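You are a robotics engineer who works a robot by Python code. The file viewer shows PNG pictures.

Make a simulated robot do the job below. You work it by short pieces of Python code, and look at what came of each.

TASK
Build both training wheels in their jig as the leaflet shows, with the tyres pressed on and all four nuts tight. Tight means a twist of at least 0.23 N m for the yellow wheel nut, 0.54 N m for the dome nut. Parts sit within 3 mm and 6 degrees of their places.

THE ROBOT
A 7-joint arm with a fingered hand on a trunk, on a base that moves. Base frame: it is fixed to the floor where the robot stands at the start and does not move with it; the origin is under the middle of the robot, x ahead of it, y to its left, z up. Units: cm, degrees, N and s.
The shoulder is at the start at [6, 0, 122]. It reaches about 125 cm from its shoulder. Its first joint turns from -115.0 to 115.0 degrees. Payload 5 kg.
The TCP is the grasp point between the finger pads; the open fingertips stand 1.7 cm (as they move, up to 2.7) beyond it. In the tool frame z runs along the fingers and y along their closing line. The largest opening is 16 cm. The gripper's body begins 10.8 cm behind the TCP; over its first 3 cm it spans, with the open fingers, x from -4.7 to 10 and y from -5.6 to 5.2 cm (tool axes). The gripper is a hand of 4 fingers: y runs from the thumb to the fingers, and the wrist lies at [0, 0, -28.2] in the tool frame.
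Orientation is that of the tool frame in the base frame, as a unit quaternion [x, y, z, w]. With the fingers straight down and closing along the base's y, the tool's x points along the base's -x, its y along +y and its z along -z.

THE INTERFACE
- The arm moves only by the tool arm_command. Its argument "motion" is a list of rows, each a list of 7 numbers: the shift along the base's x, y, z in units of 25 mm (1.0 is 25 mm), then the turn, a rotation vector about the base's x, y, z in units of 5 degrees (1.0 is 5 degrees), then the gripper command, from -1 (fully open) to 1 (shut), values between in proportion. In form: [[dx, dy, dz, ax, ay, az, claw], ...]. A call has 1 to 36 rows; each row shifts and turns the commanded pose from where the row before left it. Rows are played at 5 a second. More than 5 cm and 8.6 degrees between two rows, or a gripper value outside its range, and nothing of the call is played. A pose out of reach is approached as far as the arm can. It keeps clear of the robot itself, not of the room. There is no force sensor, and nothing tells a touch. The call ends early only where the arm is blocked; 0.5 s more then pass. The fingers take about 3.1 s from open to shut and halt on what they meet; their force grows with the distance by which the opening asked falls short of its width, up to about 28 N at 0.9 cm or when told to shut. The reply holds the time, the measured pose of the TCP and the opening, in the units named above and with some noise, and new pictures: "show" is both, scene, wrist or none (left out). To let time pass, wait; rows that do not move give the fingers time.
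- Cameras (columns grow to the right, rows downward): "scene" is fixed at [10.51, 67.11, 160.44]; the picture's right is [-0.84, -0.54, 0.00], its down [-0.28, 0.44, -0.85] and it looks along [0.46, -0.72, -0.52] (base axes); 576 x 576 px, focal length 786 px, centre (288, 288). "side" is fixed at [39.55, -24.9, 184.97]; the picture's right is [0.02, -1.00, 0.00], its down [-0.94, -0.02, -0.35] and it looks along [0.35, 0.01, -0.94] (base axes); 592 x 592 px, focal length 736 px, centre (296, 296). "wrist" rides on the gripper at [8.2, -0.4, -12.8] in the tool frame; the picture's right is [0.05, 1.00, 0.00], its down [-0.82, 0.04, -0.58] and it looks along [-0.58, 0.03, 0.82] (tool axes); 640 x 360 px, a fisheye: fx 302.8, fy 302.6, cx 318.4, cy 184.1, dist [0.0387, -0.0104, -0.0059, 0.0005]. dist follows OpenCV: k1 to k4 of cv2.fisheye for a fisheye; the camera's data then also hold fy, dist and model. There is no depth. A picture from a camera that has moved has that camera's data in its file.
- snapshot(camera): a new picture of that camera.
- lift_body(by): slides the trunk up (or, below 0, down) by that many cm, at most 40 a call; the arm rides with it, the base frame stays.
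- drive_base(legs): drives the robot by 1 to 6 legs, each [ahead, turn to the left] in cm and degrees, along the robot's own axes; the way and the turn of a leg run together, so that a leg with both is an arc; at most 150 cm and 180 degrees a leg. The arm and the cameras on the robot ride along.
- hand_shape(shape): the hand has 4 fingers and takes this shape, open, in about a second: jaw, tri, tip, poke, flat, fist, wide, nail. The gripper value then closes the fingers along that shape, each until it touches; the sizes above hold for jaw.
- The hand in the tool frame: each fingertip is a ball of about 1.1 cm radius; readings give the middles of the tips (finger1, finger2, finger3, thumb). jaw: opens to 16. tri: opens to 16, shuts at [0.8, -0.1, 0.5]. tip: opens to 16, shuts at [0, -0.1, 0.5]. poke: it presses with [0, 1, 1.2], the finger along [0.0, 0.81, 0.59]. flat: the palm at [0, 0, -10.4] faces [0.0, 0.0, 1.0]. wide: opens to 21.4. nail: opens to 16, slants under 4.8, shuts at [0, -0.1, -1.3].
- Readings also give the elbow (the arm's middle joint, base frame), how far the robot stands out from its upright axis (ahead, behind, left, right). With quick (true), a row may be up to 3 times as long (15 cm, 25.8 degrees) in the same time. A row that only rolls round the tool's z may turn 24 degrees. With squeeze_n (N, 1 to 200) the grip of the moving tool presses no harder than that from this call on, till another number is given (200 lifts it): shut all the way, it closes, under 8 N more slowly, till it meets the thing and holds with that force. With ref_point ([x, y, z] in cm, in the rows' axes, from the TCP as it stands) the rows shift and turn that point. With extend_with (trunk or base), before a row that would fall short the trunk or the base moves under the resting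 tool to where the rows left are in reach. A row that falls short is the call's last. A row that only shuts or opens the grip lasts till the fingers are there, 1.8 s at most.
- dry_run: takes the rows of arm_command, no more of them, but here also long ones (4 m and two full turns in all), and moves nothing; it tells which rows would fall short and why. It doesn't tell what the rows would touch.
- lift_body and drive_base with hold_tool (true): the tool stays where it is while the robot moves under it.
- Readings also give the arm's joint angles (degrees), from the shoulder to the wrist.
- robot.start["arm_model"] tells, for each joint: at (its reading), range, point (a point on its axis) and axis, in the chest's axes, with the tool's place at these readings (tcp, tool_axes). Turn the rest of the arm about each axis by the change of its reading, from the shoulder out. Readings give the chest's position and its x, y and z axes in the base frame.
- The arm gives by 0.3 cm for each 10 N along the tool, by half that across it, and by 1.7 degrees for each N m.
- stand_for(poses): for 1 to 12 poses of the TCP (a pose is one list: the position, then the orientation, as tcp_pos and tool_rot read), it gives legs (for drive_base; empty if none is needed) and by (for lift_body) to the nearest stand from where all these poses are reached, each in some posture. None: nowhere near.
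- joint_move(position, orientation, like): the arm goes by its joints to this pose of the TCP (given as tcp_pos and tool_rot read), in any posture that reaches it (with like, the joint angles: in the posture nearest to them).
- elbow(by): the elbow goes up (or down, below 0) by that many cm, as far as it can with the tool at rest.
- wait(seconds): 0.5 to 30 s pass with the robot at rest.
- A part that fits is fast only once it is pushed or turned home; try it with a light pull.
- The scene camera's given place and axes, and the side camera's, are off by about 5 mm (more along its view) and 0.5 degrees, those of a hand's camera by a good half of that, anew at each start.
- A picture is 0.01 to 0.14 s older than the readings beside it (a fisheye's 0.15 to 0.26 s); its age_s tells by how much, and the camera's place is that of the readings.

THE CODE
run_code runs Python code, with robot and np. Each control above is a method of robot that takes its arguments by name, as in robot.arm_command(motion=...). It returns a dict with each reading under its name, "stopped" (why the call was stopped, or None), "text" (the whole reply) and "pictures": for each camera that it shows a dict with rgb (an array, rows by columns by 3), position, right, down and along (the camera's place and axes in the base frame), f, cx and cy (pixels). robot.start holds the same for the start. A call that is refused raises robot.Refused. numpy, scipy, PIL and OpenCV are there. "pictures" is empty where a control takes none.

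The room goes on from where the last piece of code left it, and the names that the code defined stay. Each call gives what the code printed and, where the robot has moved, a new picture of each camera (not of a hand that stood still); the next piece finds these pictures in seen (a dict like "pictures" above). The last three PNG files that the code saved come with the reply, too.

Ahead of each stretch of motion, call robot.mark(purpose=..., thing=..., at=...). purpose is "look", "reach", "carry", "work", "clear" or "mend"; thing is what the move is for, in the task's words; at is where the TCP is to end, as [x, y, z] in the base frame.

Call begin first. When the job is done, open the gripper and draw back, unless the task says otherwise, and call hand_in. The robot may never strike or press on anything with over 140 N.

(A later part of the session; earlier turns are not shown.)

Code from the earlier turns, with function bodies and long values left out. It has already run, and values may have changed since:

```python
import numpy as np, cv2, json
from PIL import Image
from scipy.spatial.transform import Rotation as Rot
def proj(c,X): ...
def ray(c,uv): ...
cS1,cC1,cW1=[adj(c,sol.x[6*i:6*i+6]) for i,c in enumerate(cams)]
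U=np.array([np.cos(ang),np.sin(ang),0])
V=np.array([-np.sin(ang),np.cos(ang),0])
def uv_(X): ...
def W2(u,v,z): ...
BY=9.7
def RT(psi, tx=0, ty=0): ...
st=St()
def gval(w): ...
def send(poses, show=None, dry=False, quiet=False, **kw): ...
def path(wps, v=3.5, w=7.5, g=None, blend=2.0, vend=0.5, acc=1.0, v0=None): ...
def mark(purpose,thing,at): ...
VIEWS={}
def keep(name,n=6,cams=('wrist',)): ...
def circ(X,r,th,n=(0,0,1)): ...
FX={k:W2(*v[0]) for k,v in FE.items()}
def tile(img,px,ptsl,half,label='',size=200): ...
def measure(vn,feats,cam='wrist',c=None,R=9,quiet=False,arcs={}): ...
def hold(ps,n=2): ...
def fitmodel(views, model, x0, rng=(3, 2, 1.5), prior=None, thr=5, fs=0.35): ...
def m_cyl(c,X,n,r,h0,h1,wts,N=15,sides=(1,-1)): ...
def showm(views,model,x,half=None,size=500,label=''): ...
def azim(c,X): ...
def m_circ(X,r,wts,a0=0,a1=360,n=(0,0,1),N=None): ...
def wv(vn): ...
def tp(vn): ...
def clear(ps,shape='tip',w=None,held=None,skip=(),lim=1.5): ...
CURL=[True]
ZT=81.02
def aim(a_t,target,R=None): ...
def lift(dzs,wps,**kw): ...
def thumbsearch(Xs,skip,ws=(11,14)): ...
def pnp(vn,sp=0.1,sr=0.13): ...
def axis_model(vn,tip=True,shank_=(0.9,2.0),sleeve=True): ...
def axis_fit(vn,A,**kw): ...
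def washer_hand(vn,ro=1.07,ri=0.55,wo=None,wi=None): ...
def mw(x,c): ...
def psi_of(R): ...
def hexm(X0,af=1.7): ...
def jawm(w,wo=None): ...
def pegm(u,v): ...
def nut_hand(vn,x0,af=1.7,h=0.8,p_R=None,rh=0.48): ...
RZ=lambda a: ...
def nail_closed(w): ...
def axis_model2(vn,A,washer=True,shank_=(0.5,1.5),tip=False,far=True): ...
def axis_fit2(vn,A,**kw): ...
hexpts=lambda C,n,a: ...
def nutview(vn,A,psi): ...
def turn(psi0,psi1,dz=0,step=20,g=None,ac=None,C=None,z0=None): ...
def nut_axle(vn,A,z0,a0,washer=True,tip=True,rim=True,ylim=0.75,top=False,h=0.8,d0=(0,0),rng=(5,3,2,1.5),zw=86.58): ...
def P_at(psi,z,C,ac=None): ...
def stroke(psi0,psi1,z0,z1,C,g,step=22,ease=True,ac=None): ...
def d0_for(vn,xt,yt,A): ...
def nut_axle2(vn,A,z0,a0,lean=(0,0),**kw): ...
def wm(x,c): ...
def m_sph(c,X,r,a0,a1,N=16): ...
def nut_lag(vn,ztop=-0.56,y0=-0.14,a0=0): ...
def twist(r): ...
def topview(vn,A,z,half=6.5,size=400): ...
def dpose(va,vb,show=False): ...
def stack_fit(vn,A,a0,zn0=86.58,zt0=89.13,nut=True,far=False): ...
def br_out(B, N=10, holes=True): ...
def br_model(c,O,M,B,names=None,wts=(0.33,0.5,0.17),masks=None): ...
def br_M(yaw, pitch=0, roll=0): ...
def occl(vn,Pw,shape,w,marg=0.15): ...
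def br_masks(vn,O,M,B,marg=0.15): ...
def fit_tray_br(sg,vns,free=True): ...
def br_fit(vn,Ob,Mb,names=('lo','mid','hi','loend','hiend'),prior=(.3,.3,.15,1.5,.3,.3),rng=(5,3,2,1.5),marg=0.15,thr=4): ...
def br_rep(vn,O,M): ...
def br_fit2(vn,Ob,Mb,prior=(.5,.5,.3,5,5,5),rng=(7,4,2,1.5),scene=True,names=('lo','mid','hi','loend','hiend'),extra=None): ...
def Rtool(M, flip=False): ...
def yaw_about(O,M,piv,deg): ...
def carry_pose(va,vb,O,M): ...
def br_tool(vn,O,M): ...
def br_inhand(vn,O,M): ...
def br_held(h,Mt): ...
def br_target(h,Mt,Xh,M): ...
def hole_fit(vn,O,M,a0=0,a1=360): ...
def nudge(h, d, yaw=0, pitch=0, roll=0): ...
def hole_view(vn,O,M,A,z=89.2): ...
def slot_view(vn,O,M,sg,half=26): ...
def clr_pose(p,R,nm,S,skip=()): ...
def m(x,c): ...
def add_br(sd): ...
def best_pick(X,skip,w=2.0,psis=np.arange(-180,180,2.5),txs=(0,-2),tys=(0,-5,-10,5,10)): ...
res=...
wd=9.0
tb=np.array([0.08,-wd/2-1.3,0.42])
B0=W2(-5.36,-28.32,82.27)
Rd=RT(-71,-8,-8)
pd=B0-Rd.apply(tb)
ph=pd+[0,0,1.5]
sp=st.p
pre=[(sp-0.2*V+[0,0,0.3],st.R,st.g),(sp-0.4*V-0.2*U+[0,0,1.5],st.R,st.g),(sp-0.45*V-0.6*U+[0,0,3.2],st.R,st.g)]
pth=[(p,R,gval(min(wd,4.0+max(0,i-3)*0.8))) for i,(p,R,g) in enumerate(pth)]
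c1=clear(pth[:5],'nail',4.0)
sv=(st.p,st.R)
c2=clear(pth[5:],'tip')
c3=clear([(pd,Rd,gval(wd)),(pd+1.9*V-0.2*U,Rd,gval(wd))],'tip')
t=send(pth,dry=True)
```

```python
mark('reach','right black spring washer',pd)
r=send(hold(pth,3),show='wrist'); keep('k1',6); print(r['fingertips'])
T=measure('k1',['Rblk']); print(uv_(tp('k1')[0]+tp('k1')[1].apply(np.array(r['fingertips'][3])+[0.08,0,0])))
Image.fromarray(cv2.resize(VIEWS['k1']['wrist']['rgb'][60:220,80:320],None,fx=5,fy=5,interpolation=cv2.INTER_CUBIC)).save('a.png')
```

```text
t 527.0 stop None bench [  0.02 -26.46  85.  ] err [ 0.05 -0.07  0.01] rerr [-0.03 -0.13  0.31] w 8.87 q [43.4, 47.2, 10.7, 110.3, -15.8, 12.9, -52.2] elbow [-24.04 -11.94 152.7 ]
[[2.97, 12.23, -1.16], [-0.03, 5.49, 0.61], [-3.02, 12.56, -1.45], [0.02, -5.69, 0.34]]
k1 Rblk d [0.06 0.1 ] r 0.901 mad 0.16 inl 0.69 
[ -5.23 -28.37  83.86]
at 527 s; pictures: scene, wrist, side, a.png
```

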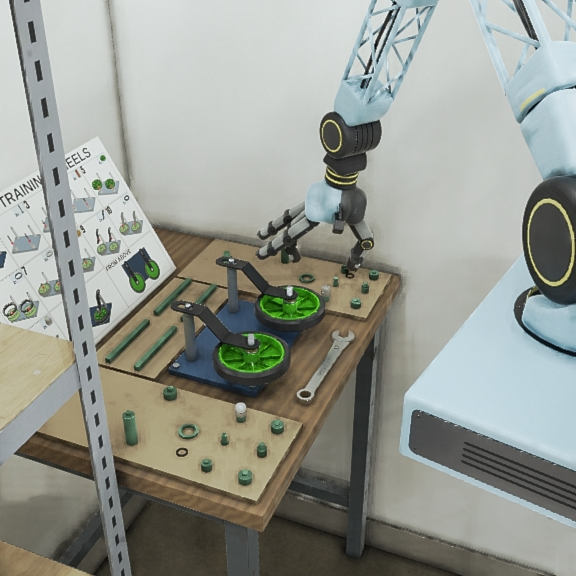

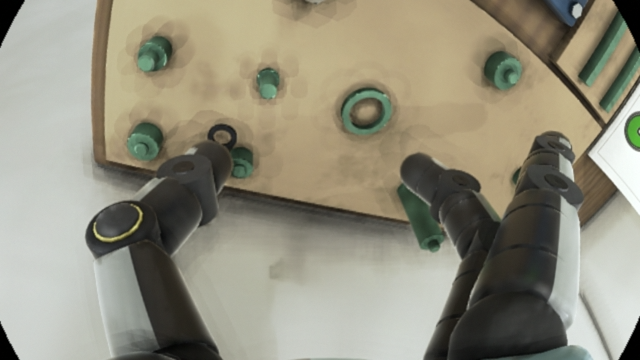

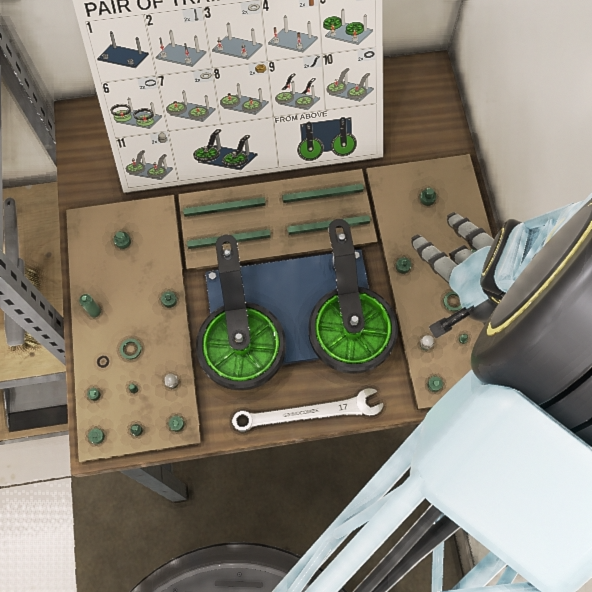

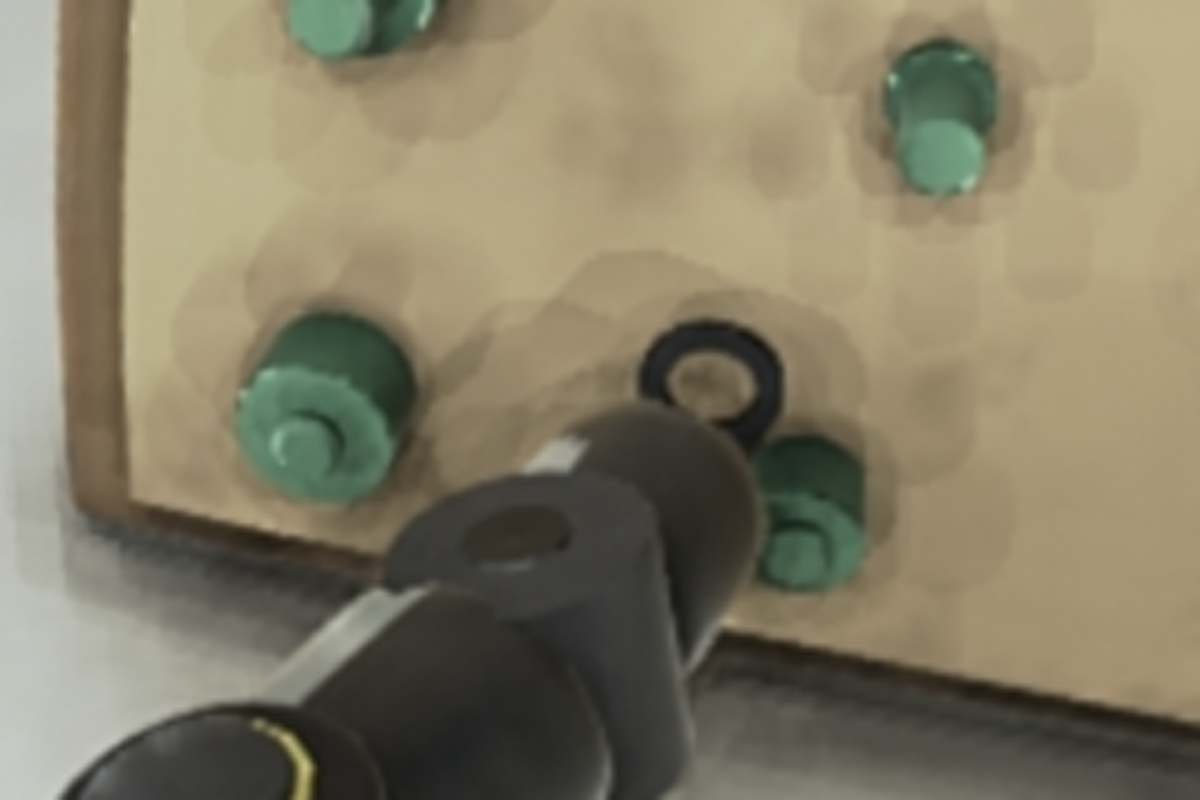

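```python
p0=st.p-0.04*U+0.16*V; dv=1.9*V-0.1*U
mark('work','right black spring washer',p0+[0,0,-1.56]+dv)
s=[(p0+[0,0,-dz],st.R,st.g) for dz in (0.5,1.05,1.4,1.56,1.56)]
pb=s[-1][0]; s+=[(pb+dv*f,st.R,st.g) for f in (0.06,0.2,0.4,0.6,0.8,0.94,1.0,1.0)]
s+=[(pb+dv+[0,0,dz],st.R,st.g) for dz in (0.4,1.2,1.9,2.1)]
r=send(hold(s,3),show='wrist'); keep('k2',6)
Image.fromarray(cv2.resize(VIEWS['k2']['wrist']['rgb'][60:220,80:320],None,fx=5,fy=5,interpolation=cv2.INTER_CUBIC)).save('a.png')
```

```text
t 531.1 stop None bench [ -0.12 -24.35  85.53] err [ 0.04 -0.02  0.  ] rerr [-0.02 -0.23  0.29] w 8.88 q [41.8, 45.5, 10.1, 112.9, -15.5, 11.8, -50.9] elbow [-24.07 -10.79 154.15]
at 531 s; pictures: scene, wrist, side, a.png
```

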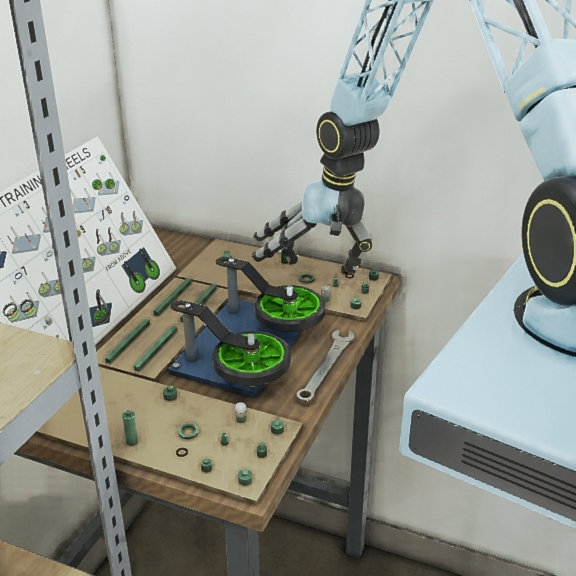

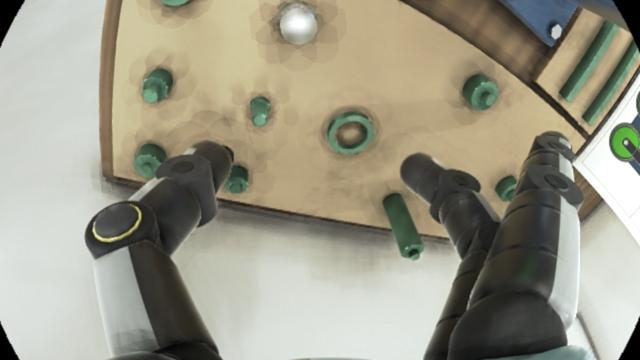

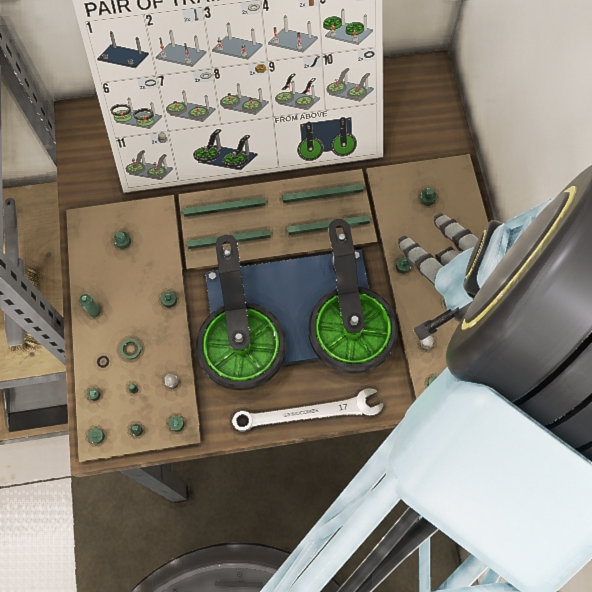

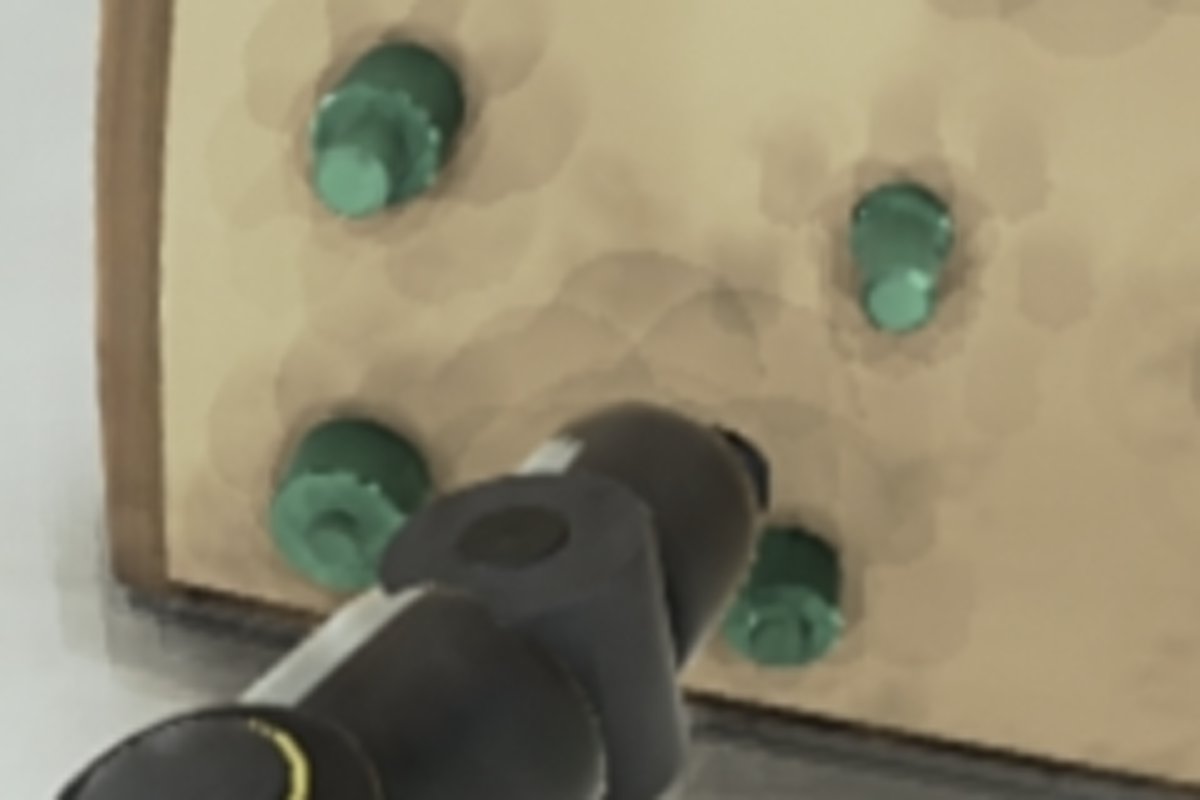

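```python
keep('k2b',8,('wrist','scene','side'))
c,im=wv('k2b'); th=np.linspace(0,6.28,24); X=FX['Rblk']+0.06*U+0.1*V
T=[tile(im,proj(c,X),[proj(c,circ(X,0.885,th))],30,'k2',size=500)]
for vn in ('v1','v2','v3'):
    c,im=wv(vn); p,R=tp(vn); B=p+R.apply(np.array(VIEWS[vn]['r']['fingertips'][3])+[0.08,0,0]); print(vn,'ball',uv_(B),'tcp err',uv_(np.array(VIEWS[vn]['r']['tcp_pos']))-uv_(VIEWS[vn]['cmd']),np.round((Rot.from_quat(VIEWS[vn]['r']['tool_rot'])*VIEWS[vn]['R'].inv()).as_rotvec(degrees=True),2))
    T.append(tile(im,proj(c,B),[],45,vn,size=500))
Image.fromarray(np.vstack([np.hstack(T[:2]),np.hstack(T[2:])])).save('a.png')
c,im=wv('k1'); p,R=tp('k1')
m=lambda x,c:[m_sph(c,p+R.apply(x[:3]),x[3],(0.5,0.3,0),-60,150)]
Image.fromarray(cv2.resize(VIEWS['k2b']['scene']['rgb'][240:300,315:385],None,fx=12,fy=12,interpolation=cv2.INTER_CUBIC)).save('b.png')
```

```text
v1 ball [  3.6  -28.61  83.25] tcp err [ 0.11 -0.05 -0.09] [0.1  0.2  0.28]
v2 ball [  3.79 -28.52  82.36] tcp err [ 0.18  0.02 -0.05] [-0.36  0.61  0.28]
v3 ball [  5.42 -24.88  82.38] tcp err [ 0.13 -0.09  0.19] [-0.22  0.32  0.17]
at 531 s; pictures: a.png, b.png
```

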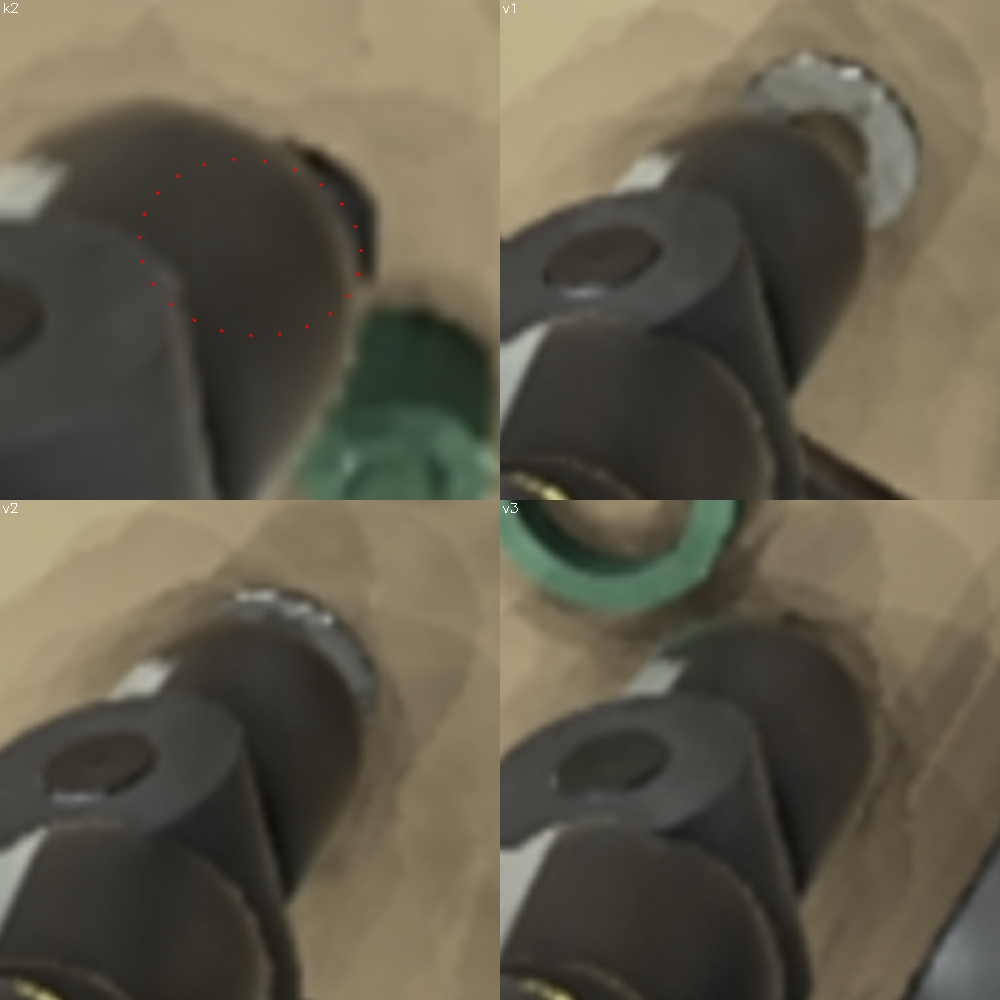

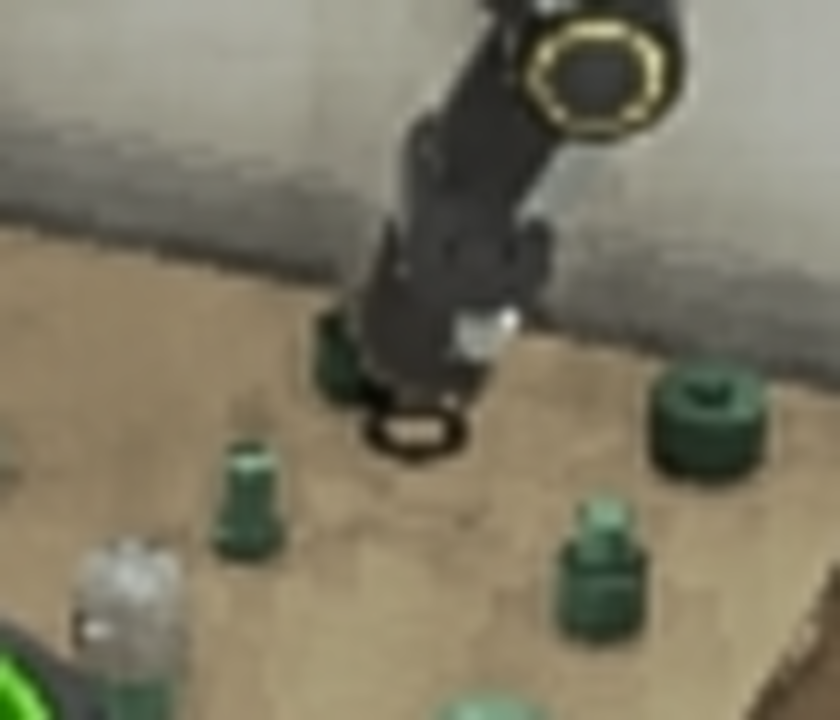

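```python
def ringm(X0,ro=0.89,ri=0.52,arc=None):
    def m(x,c):
        C=X0+x[0]*U+x[1]*V
        if arc is not None: return [m_circ(C,ro,(0.5,0.5,0),arc[0],arc[1],N=10)]
        az=azim(c,C); return [m_circ(C-[0,0,0.15],ro,(0.5,0.5,0),az-80,az+80,N=12),m_circ(C,ri,(-0.5,-0.5,0),az-70,az+70,N=8)]
    return m
X0=FX['Rblk']; T=[]
for vn in ('b0','br1','br12','k2b'):
    v_=[(cC1,VIEWS[vn]['scene']['rgb'])] if 'scene' in VIEWS[vn] else None
    if v_: x=fitmodel(v_,ringm(X0),[0,0],prior=[.4,.4],rng=(2.5,1.5,1.2),thr=3); T+=showm(v_,ringm(X0),x,half=12,size=400,label=vn)
m=ringm(X0,arc=(BY+20,BY+80)); v_=[wv('k2b')]; x=fitmodel(v_,m,[0.1,0.3],prior=[.15,.3],rng=(3,2,1.5),thr=3); T+=showm(v_,m,x,half=25,size=400)
Image.fromarray(np.hstack(T)).save('a.png')
# pegs C and D
T=[]
for nm_,u0,r0 in (('C',-9.5,1.05),('D',-3.5,0.8)):
    vs=[wv(v) for v in ('k1','bR1','bR10') if not(nm_=='C' and v=='bR1')]
    def m(x,c):
        C=W2(x[0],x[1],0); az=azim(c,C)
        return [m_circ(C+[0,0,ZT],x[2],(1,0,0),az-30,az+70,N=12),m_circ(C+[0,0,x[3]],x[2],(1,0,0),az+100,az+150,N=8),m_cyl(c,C,(0,0,1),x[2],ZT+0.1,82.1,(1,0,0),N=6)]
    x=fitmodel(vs,m,[u0,-29.5,r0,82.25],prior=[.1,.1,.2,.2],rng=(4,2.5,1.5),thr=3); T+=showm(vs,m,x,size=320)
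Image.fromarray(np.hstack(T)).save('b.png')
```

```text
fit n 20 mad 0.07 inl 1.00 x [-0.001, -0.072] sd [0.041, 0.042]
fit n 20 mad 0.07 inl 1.00 x [-0.0, -0.072] sd [0.041, 0.042]
fit n 20 mad 0.06 inl 1.00 x [0.057, -0.059] sd [0.041, 0.042]
fit n 10 mad 0.05 inl 1.00 x [0.163, 0.327] sd [0.028, 0.021]
fit n 32 mad 0.25 inl 0.88 x [-9.42, -29.674, 1.083, 82.038] sd [0.016, 0.023, 0.015, 0.074]
fit n 49 mad 0.30 inl 0.84 x [-3.483, -29.304, 0.809, 82.089] sd [0.011, 0.028, 0.013, 0.053]
at 531 s; pictures: a.png, b.png
```

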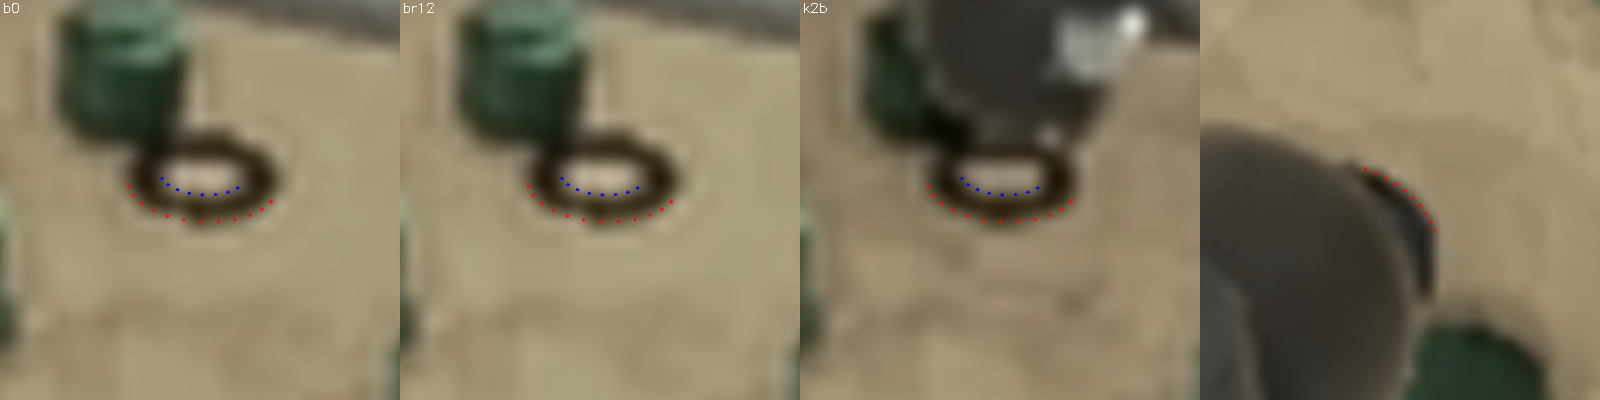

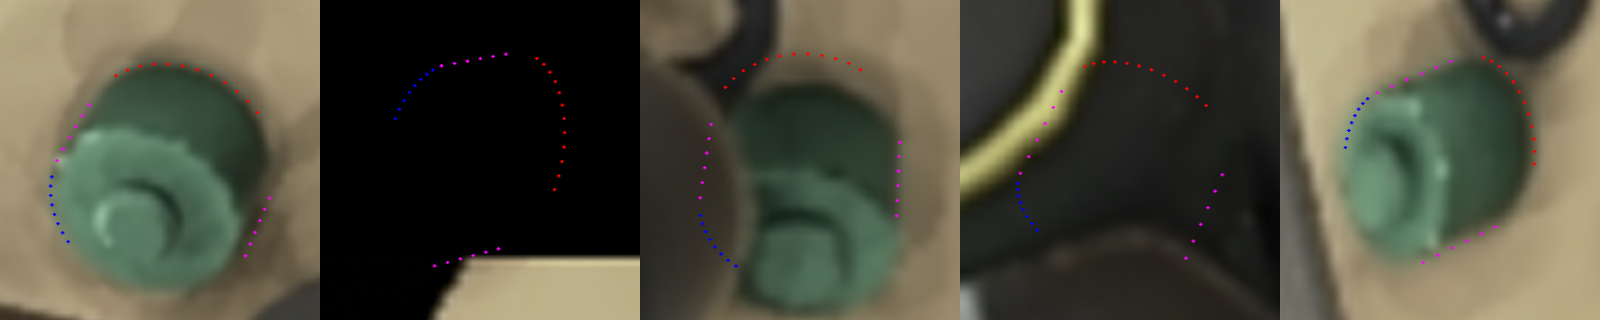

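```python
c,im=wv('k1'); p,R=tp('k1')
def m(x,c):
    a=m_sph(c,p+R.apply(x[:3]),x[3],-130,25,N=24); return [a[:3]+((0.6,0.3,0),)]
xs=fitmodel([(c,im)],m,[0.08,-5.72,0.38,1.25],prior=[.15,.15,.04,.15],rng=(4,2.5,1.5),thr=5); T=showm([(c,im)],m,xs,half=28,size=500)
def m2(x,c):
    C=W2(x[0],x[1],0); az=azim(c,C); Wc=W2(x[4],x[5],81.2)
    return [m_circ(C+[0,0,ZT],x[2],(1,0,0),az-10,az+70,N=10),m_cyl(c,C,(0,0,1),x[2],ZT+0.1,82.1,(1,0,0),N=6,sides=(-1,)),m_circ(C+[0,0,x[3]],x[2],(1,0,0),az+100,az+190,N=10),
            m_circ(Wc-[0,0,0.18],x[6],(0.5,0.5,0),az-70,az+80,N=14),m_circ(Wc,x[7],(-0.5,-0.5,0),az-70,az+80,N=10)]
x2=fitmodel([(c,im)],m2,[-3.42,-29.45,0.78,82.2,-4.86,-28.26,0.89,0.52],prior=[.2,.2,.1,.1,.2,.2,.05,.05],rng=(3,2,1.5),thr=4); T+=showm([(c,im)],m2,x2,size=500)
print('ball',uv_(p+R.apply(xs[:3])),'washer-peg',np.hypot(x2[0]-x2[4],x2[1]-x2[5]))
Image.fromarray(np.hstack(T)).save('a.png')
```

```text
fit n 21 mad 0.25 inl 0.90 x [0.07, -5.869, 0.377, 1.278] sd [0.045, 0.033, 0.053, 0.025]
fit n 39 mad 0.11 inl 0.97 x [-3.346, -29.548, 0.793, 82.24, -4.852, -28.344, 0.891, 0.552] sd [0.048, 0.06, 0.063, 0.135, 0.011, 0.026, 0.02, 0.023]
ball [ -5.38 -28.46  83.81] washer-peg 1.9278003667119386
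at 531 s; pictures: a.png
```

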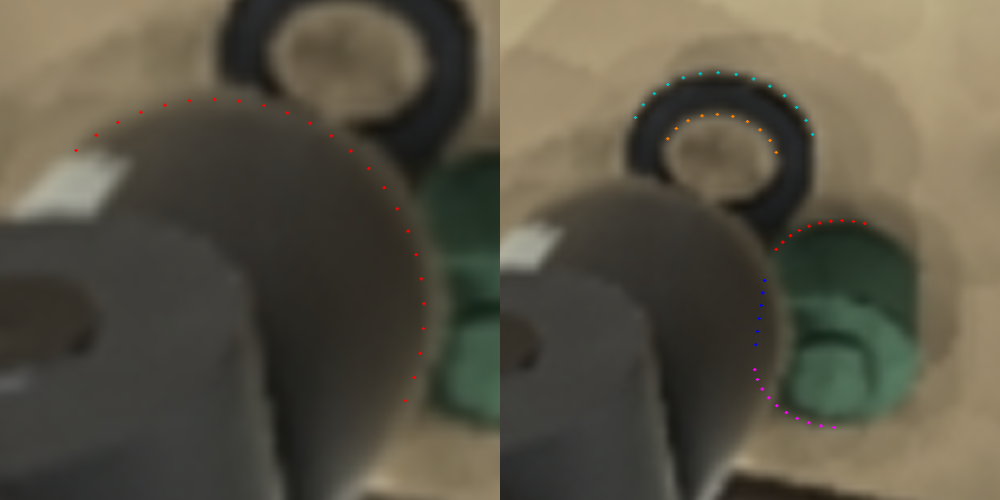

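```python
pk=VIEWS['k1']['cmd']+0.46*U+0.28*V
mark('mend','right black spring washer',pk+[0,0,-1.61])
s=path([(pk+[0,0,0.2],st.R),(pk+[0,0,-0.6],st.R)],v=1.0,acc=0.5,blend=0.5,vend=0.3)
r=send(hold(s,3),show='wrist'); keep('k3',6)
c,im=wv('k3'); p,R=tp('k3'); Bc=p+R.apply(xs[:3])
def m3(x,c):
    Wc=W2(x[0],x[1],81.2); az=azim(c,Wc); return [m_circ(Wc-[0,0,0.18],0.89,(0.5,0.5,0),az-60,az+80,N=14)]
x3=fitmodel([(c,im)],m3,[-4.8,-28.34],prior=[.2,.2],rng=(4,2.5,1.5),thr=4); print('ball',uv_(Bc),'offset',uv_(Bc)[:2]-x3)
Image.fromarray(showm([(c,im)],m3,x3,half=35,size=800)[0]).save('a.png')
```

```text
t 532.6 stop None bench [  0.51 -26.18  84.41] err [ 0.08 -0.06  0.01] rerr [-0.07 -0.2   0.34] w 8.88 q [42.7, 47.7, 10.4, 109.9, -15.8, 12.7, -51.7] elbow [-23.25 -11.98 152.43]
fit n 14 mad 0.07 inl 1.00 x [-4.801, -28.199] sd [0.012, 0.01]
ball [ -4.88 -28.18  83.2 ] offset [-0.08  0.02]
at 533 s; pictures: scene, wrist, side, a.png
```

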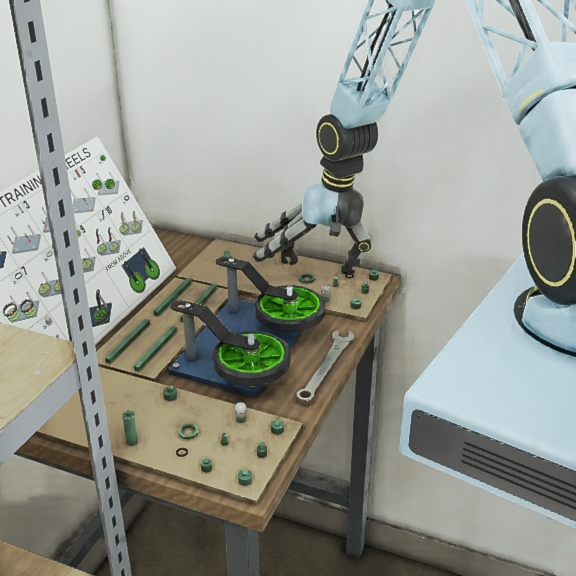

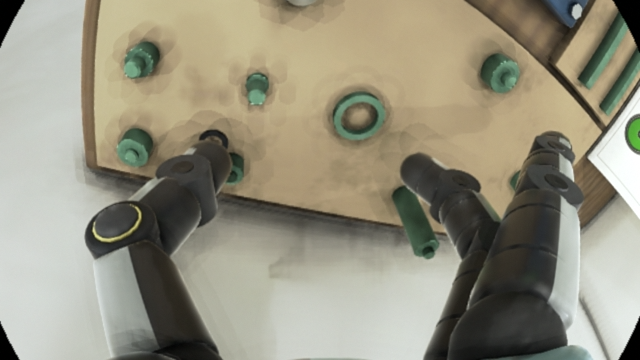

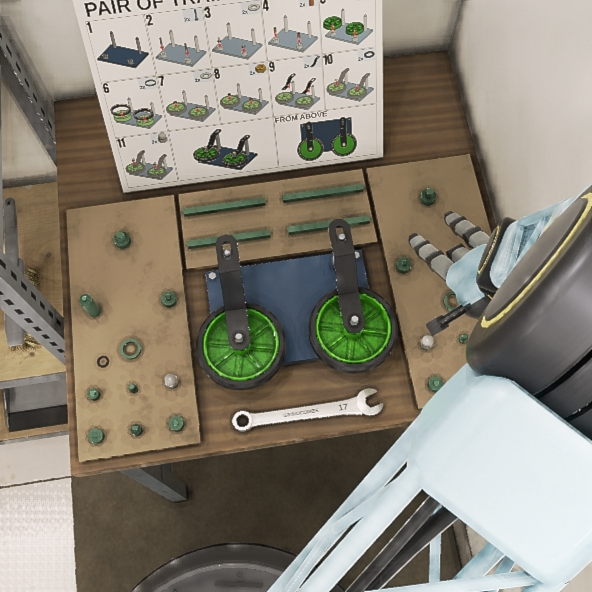

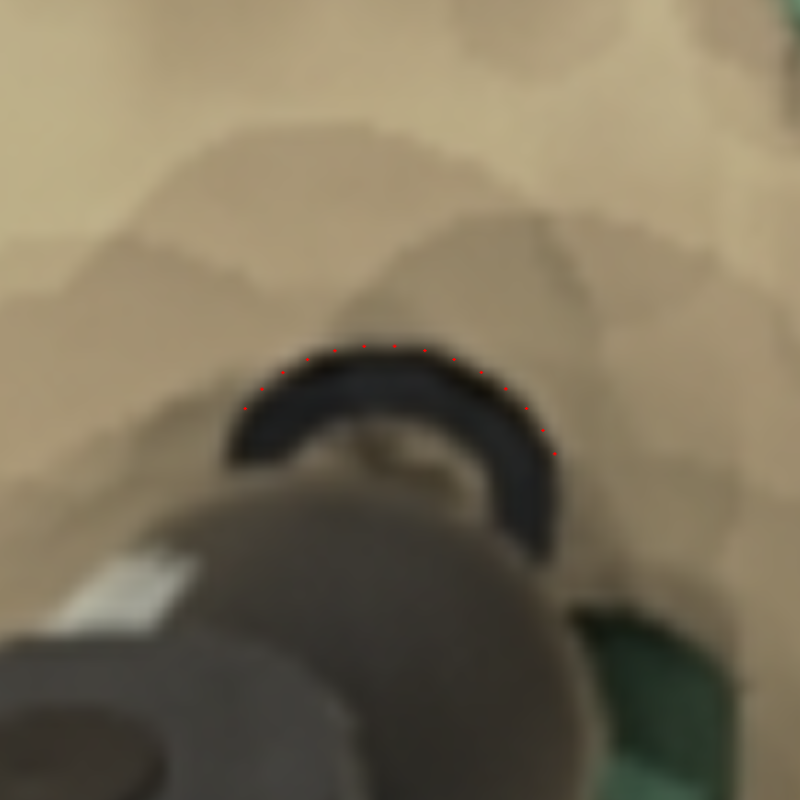

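```python
p0=st.p-0.05*U+0.1*V; dv=1.8*V-0.15*U
mark('work','right black spring washer',p0+[0,0,-1.0]+dv)
s=[(p0+[0,0,-dz],st.R,st.g) for dz in (0.4,0.8,1.0,1.0)]
pb=s[-1][0]; s+=[(pb+dv*f,st.R,st.g) for f in (0.06,0.2,0.4,0.6,0.8,0.94,1.0)]
r=send(hold(s,2),show='wrist'); keep('k4',6,('wrist','scene')); print(r['fingertips'])
c,im=wv('k4'); p,R=tp('k4'); Bc=p+R.apply(xs[:3]); print(uv_(Bc))
Image.fromarray(np.hstack([tile(im,proj(c,Bc),[],45,'',size=720),cv2.resize(VIEWS['k4']['scene']['rgb'][240:300,315:385],None,fx=12,fy=12,interpolation=cv2.INTER_CUBIC)])).save('a.png')
```

```text
t 535.3 stop None bench [  0.25 -24.43  83.6 ] err [ 0.05 -0.22  0.21] rerr [-0.31  0.19  0.39] w 9.05 q [40.1, 47.6, 8.7, 111.7, -15.8, 10.7, -50.2] elbow [-22.08 -10.91 153.02]
[[2.97, 12.23, -1.16], [-0.03, 5.49, 0.61], [-3.02, 12.56, -1.45], [-0.04, -5.93, 0.51]]
[ -5.15 -26.44  82.44]
at 535 s; pictures: scene, wrist, side, a.png
```

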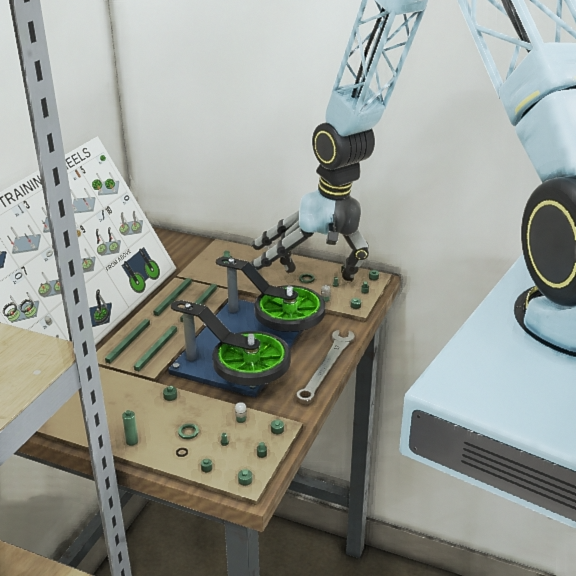

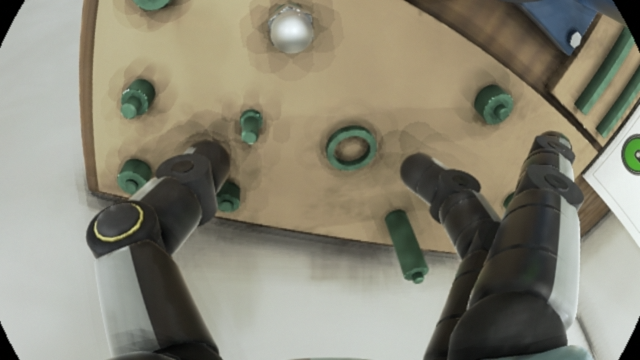

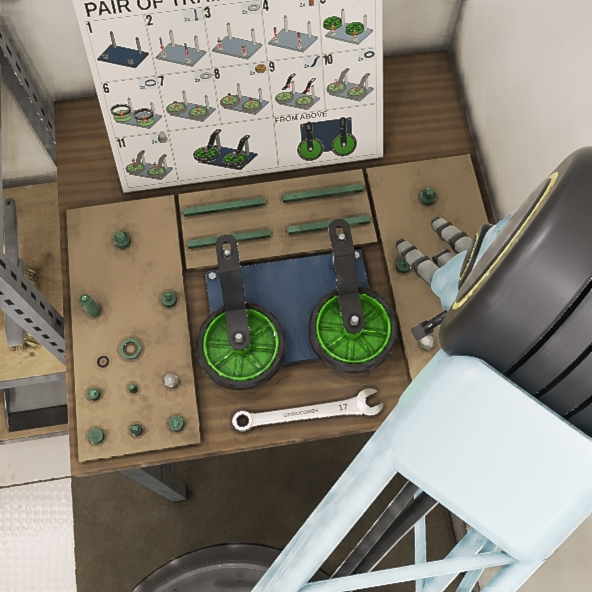

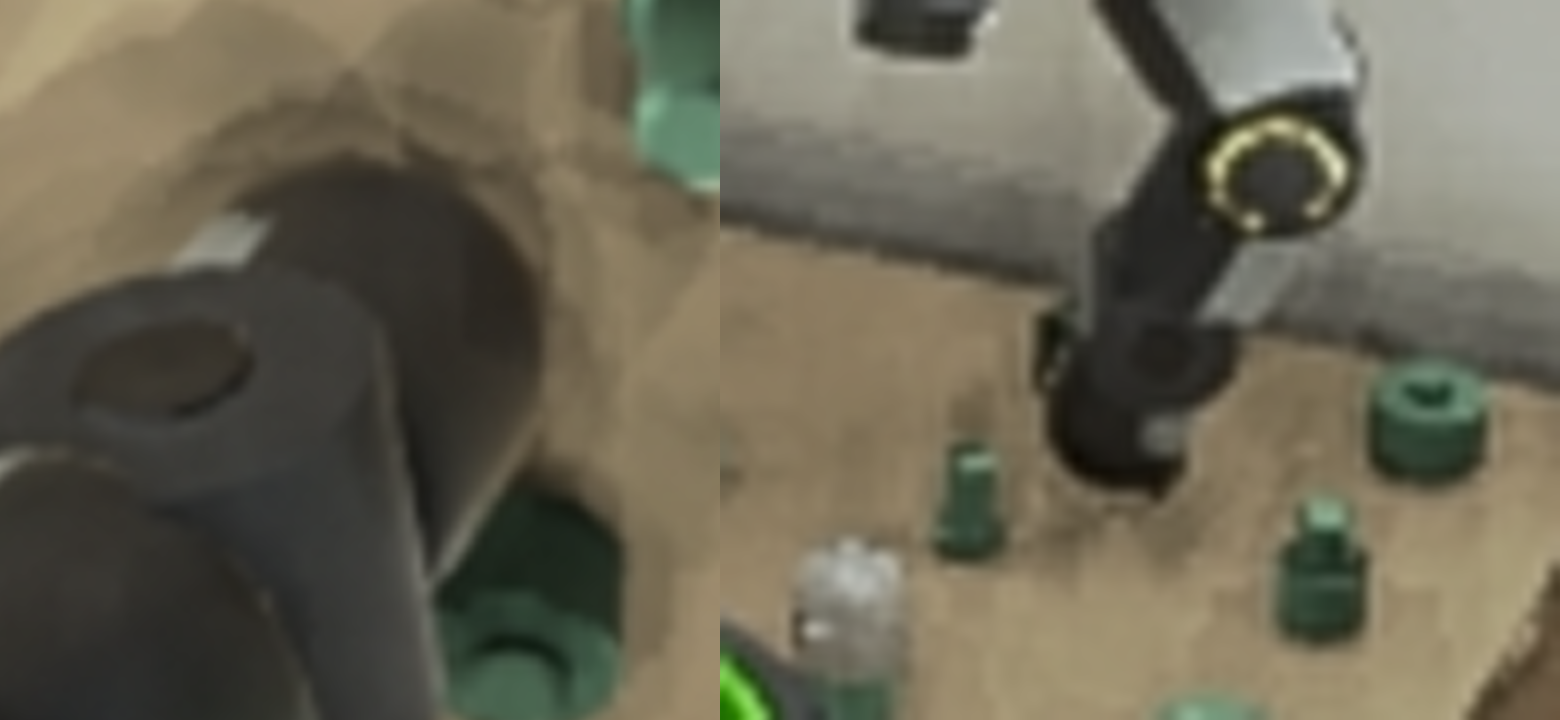

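```python
Rp=RT(-92.5,-2,-3); X=W2(-5.1,-26.7,ZT); pg=aim([0.08,-0.12,-0.38],X,Rp); ph=pg+[0,0,3.3]
sp=st.p; pre=[(sp+[0,0,dz],st.R,st.g) for dz in (0.4,1.2)]
st.p=pre[-1][0]; pth=pre+path([(sp+[0,0,2.6]-1.0*U,RT(-75,-8,-7)),(ph+[0,0,1.5],Rp),(ph,Rp)],v=1.3,w=4,acc=0.5,blend=1.0,vend=0.4,v0=0.8); st.p=sp
pth=[(p,R,gval(max(2.0,wd-max(0,i-1)*1.0))) for i,(p,R,g) in enumerate(pth)]
CURL[0]=False
print(len(pth),[round(8*(1-g),1) for _,_,g in pth]); c1=clear(pth[:7],'tip',skip=('Rblk',)); print(c1[:5]); sv=(st.p,st.R); st.p,st.R=pth[5][:2]; c2=clear(pth[6:],'nail',skip=('Rblk',)); print(c2[:5]); st.p,st.R=sv
CURL[0]=True
t=send(pth,dry=True); print(t)
if min(c[0][0] for c in c1+c2 if c[1] not in('trayR','table'))>0.35 and t.startswith('every'):
    mark('reach','right black spring washer',pg)
    r=send(hold(pth,3),show='wrist'); keep('k5',6)
    Image.fromarray(cv2.resize(VIEWS['k5']['wrist']['rgb'][60:220,200:440],None,fx=5,fy=5,interpolation=cv2.INTER_CUBIC)).save('a.png')
```

```text
11 [9.0, 9.0, 8.0, 7.0, 6.0, 5.0, 4.0, 3.0, 2.0, 2.0, 2.0]
[((-0.68, 'idle', 6), 'brPostR'), ((0.6, 'idle', 0), 'brLoPinR'), ((0.72, 'thumb', 0), 'trayR'), ((0.99, 'thumb', 2), 'spegpinR'), ((1.06, 'thumb', 0), 'spegR')]
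[((-0.32, 'idle', 1), 'brPostR')]
every row is in reach
fingertips at the last pose, as now bent (base frame): [[82.8, -47.0, 85.4], [76.7, -51.0, 83.5], [83.9, -52.9, 86.0], [65.4, -52.5, 83.2]]
at 535 s; pictures: scene, wrist, side
```

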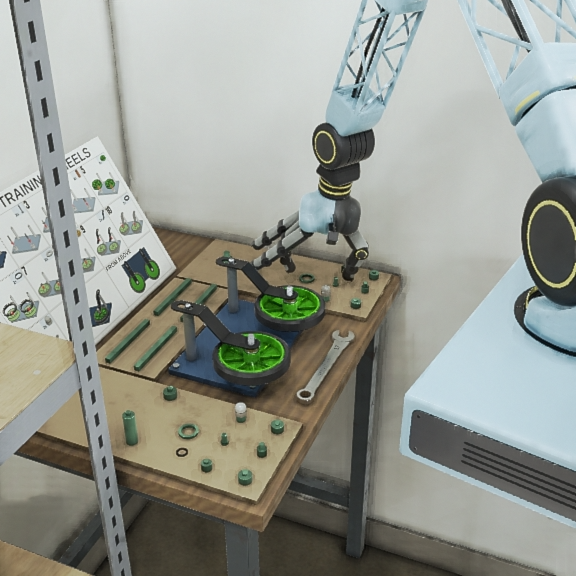

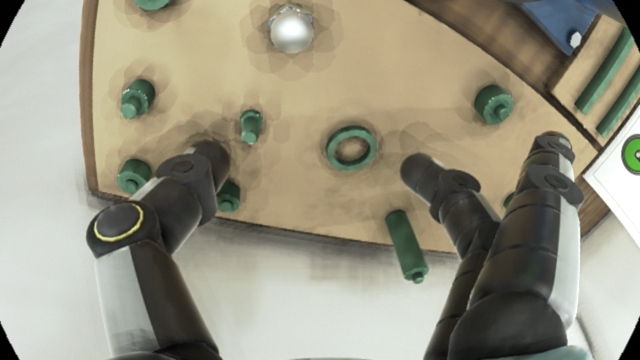

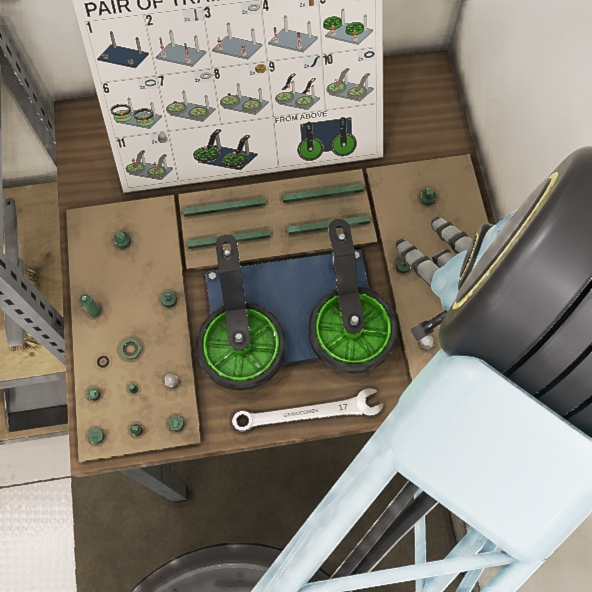

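```python
sp=st.p; pre=[(sp+[0,0,dz],st.R,st.g) for dz in (0.4,1.2)]
pm=W2(-5.0,-26.0,85.3)
st.p=pre[-1][0]; pth=pre+path([(sp+[0,0,2.3]-1.0*U,RT(-72,-8,-7)),(pm,RT(-78,-4,-5))],v=1.3,w=4,acc=0.5,blend=1.0,vend=0.4,v0=0.8); st.p=sp
pth=[(p,R,gval(max(3.0,wd-max(0,i-1)*1.0))) for i,(p,R,g) in enumerate(pth)]
CURL[0]=False
print(len(pth),[round(8*(1-g),1) for _,_,g in pth]); c1=clear(pth,'tip',skip=('Rblk',)); print(c1[:5])
CURL[0]=True
t=send(pth,dry=True); print(t)
if min(c[0][0] for c in c1 if c[1] not in('trayR','table'))>0.35 and t.startswith('every'):
    mark('reach','right black spring washer',pg)
    r=send(hold(pth,3),show='wrist'); keep('k5',6)
    Image.fromarray(cv2.resize(VIEWS['k5']['wrist']['rgb'][60:220,200:440],None,fx=5,fy=5,interpolation=cv2.INTER_CUBIC)).save('a.png')
```

```text
8 [9.0, 9.0, 8.0, 7.0, 6.0, 5.0, 4.0, 3.0]
[((0.6, 'idle', 0), 'brLoPinR'), ((0.72, 'thumb', 0), 'trayR'), ((1.03, 'idle', 7), 'brPostR'), ((1.03, 'thumb', 2), 'spegpinR'), ((1.06, 'thumb', 0), 'spegR')]
every row is in reach
fingertips at the last pose, as now bent (base frame): [[81.1, -43.4, 87.1], [76.2, -48.8, 85.1], [83.5, -48.8, 87.9], [65.6, -53.1, 84.4]]
t 538.0 stop None bench [ -5.23 -26.14  85.41] err [-0.2  -0.18  0.11] rerr [0.19 0.17 0.28] w 2.92 q [42.5, 45.1, 7.2, 112.9, -13.8, 16.6, -47.7] elbow [-24.51 -10.56 154.39]
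at 538 s; pictures: scene, wrist, side, a.png
```

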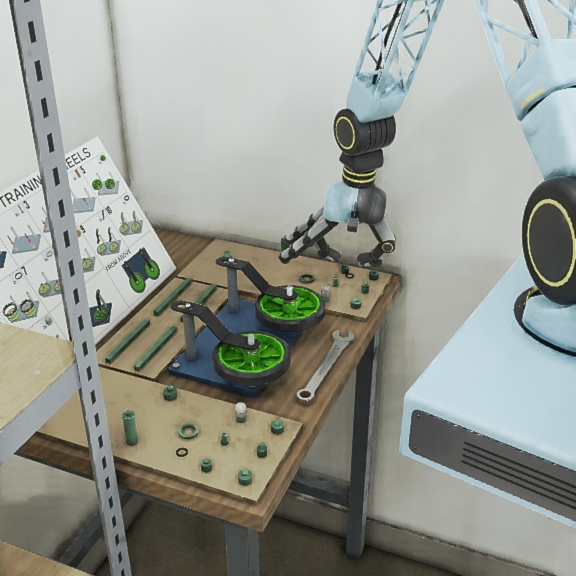

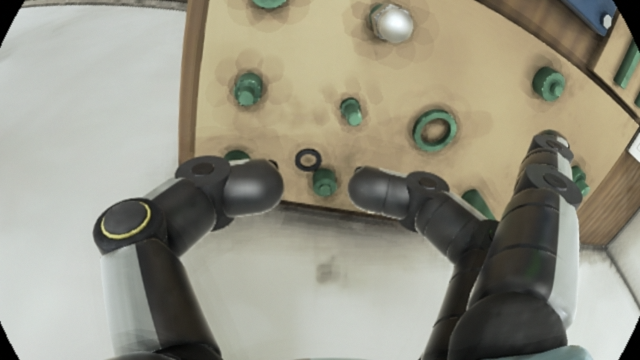

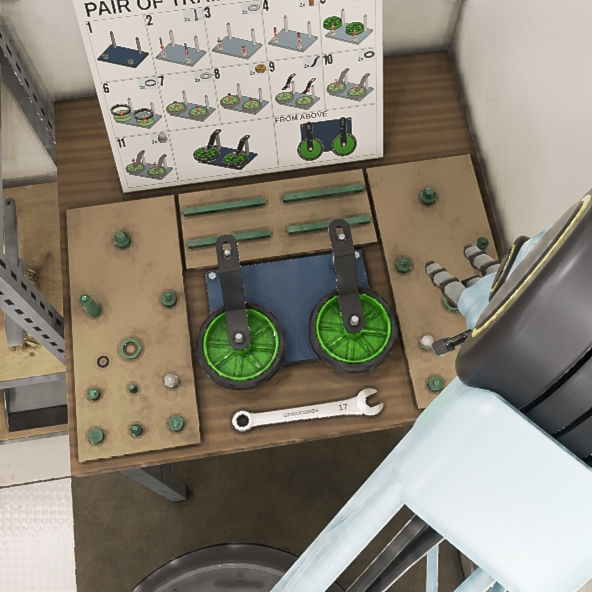

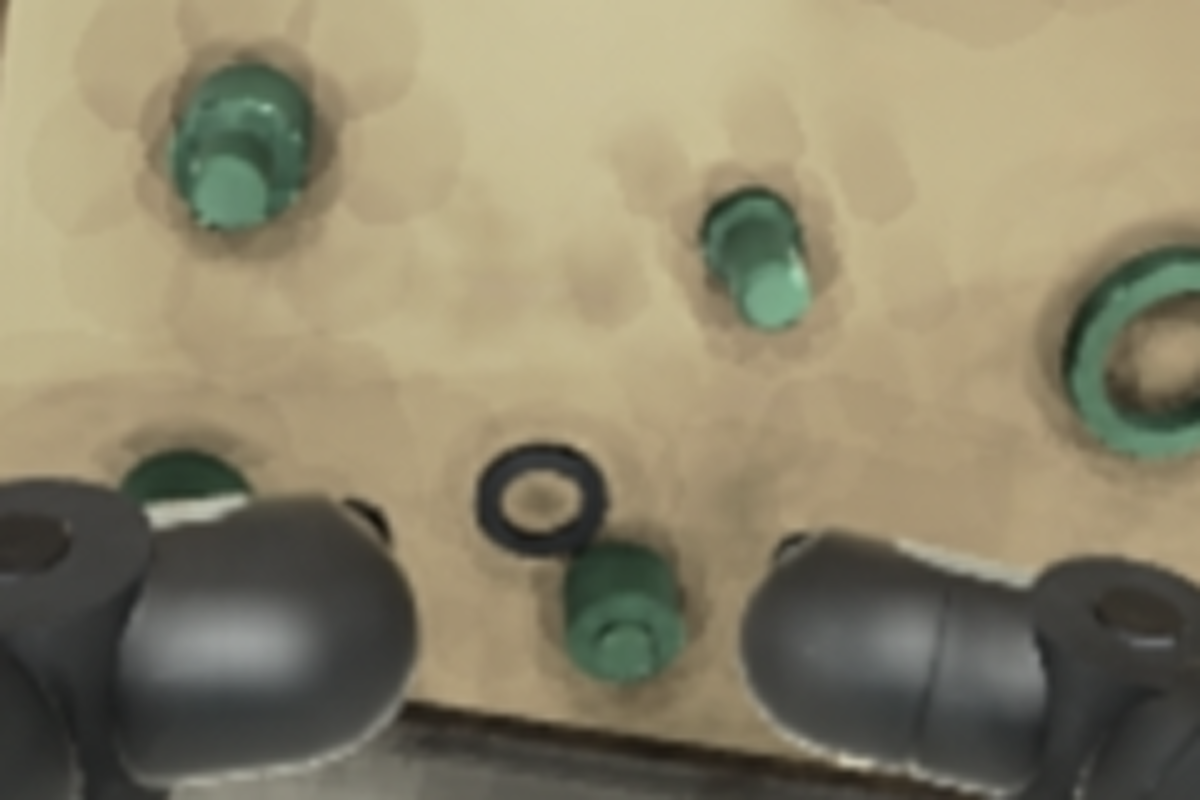

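```python
keep('k5b',10,('wrist','scene'))
c,im=wv('k5b')
def m3(x,c):
    Wc=W2(x[0],x[1],81.2); az=azim(c,Wc); return [m_circ(Wc-[0,0,0.18],0.89,(0.5,0.5,0),az-80,az+80,N=14),m_circ(Wc,0.89,(0.5,0.5,0),az+190,az+260,N=8),m_circ(Wc,0.55,(-0.5,-0.5,0),az-80,az+80,N=10)]
x3=fitmodel([(c,im)],m3,[-4.9,-28.3],prior=[.4,.4],rng=(5,3,2,1.5),thr=4)
x=fitmodel([(cC1,VIEWS['k5b']['scene']['rgb'])],ringm(X0),[0,0],prior=[.4,.4],rng=(2.5,1.5,1.2),thr=3)
def onx(vn,px,xt):
    c=wv(vn)[0]; p,R=tp(vn); d=R.inv().apply(ray(c,np.array(px,float))); o=R.inv().apply(c['pos']-p); return o+d*(xt-o[0])/d[0]
T=[]
for vn in ('k5b','k1','v1'):
    im=(255*(VIEWS[vn]['wrist']['rgb']/255.)**0.6).astype(np.uint8); x0={'k5b':165,'k1':140,'v1':110}[vn]
    a=cv2.resize(im[130:220,x0:x0+130],None,fx=6,fy=6,interpolation=cv2.INTER_CUBIC); T.append(a)
a=cv2.resize((255*(VIEWS['k5b']['scene']['rgb'][225:285,320:407]/255.)**0.6).astype(np.uint8),(780,540),interpolation=cv2.INTER_CUBIC); T.append(a)
Image.fromarray(np.vstack([np.hstack(T[:2]),np.hstack(T[2:])])).save('a.png')
print(VIEWS['k5b']['r']['fingertips'])
```

```text
fit n 31 mad 0.15 inl 0.97 x [-4.943, -28.311] sd [0.01, 0.01]
fit n 20 mad 0.06 inl 1.00 x [0.014, -0.055] sd [0.046, 0.044]
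[[2.95, 12.07, -1.07], [0.02, 2.43, -1.1], [-3.06, 12.29, -1.23], [-0.01, -2.78, -1.46]]
at 538 s; pictures: a.png
```

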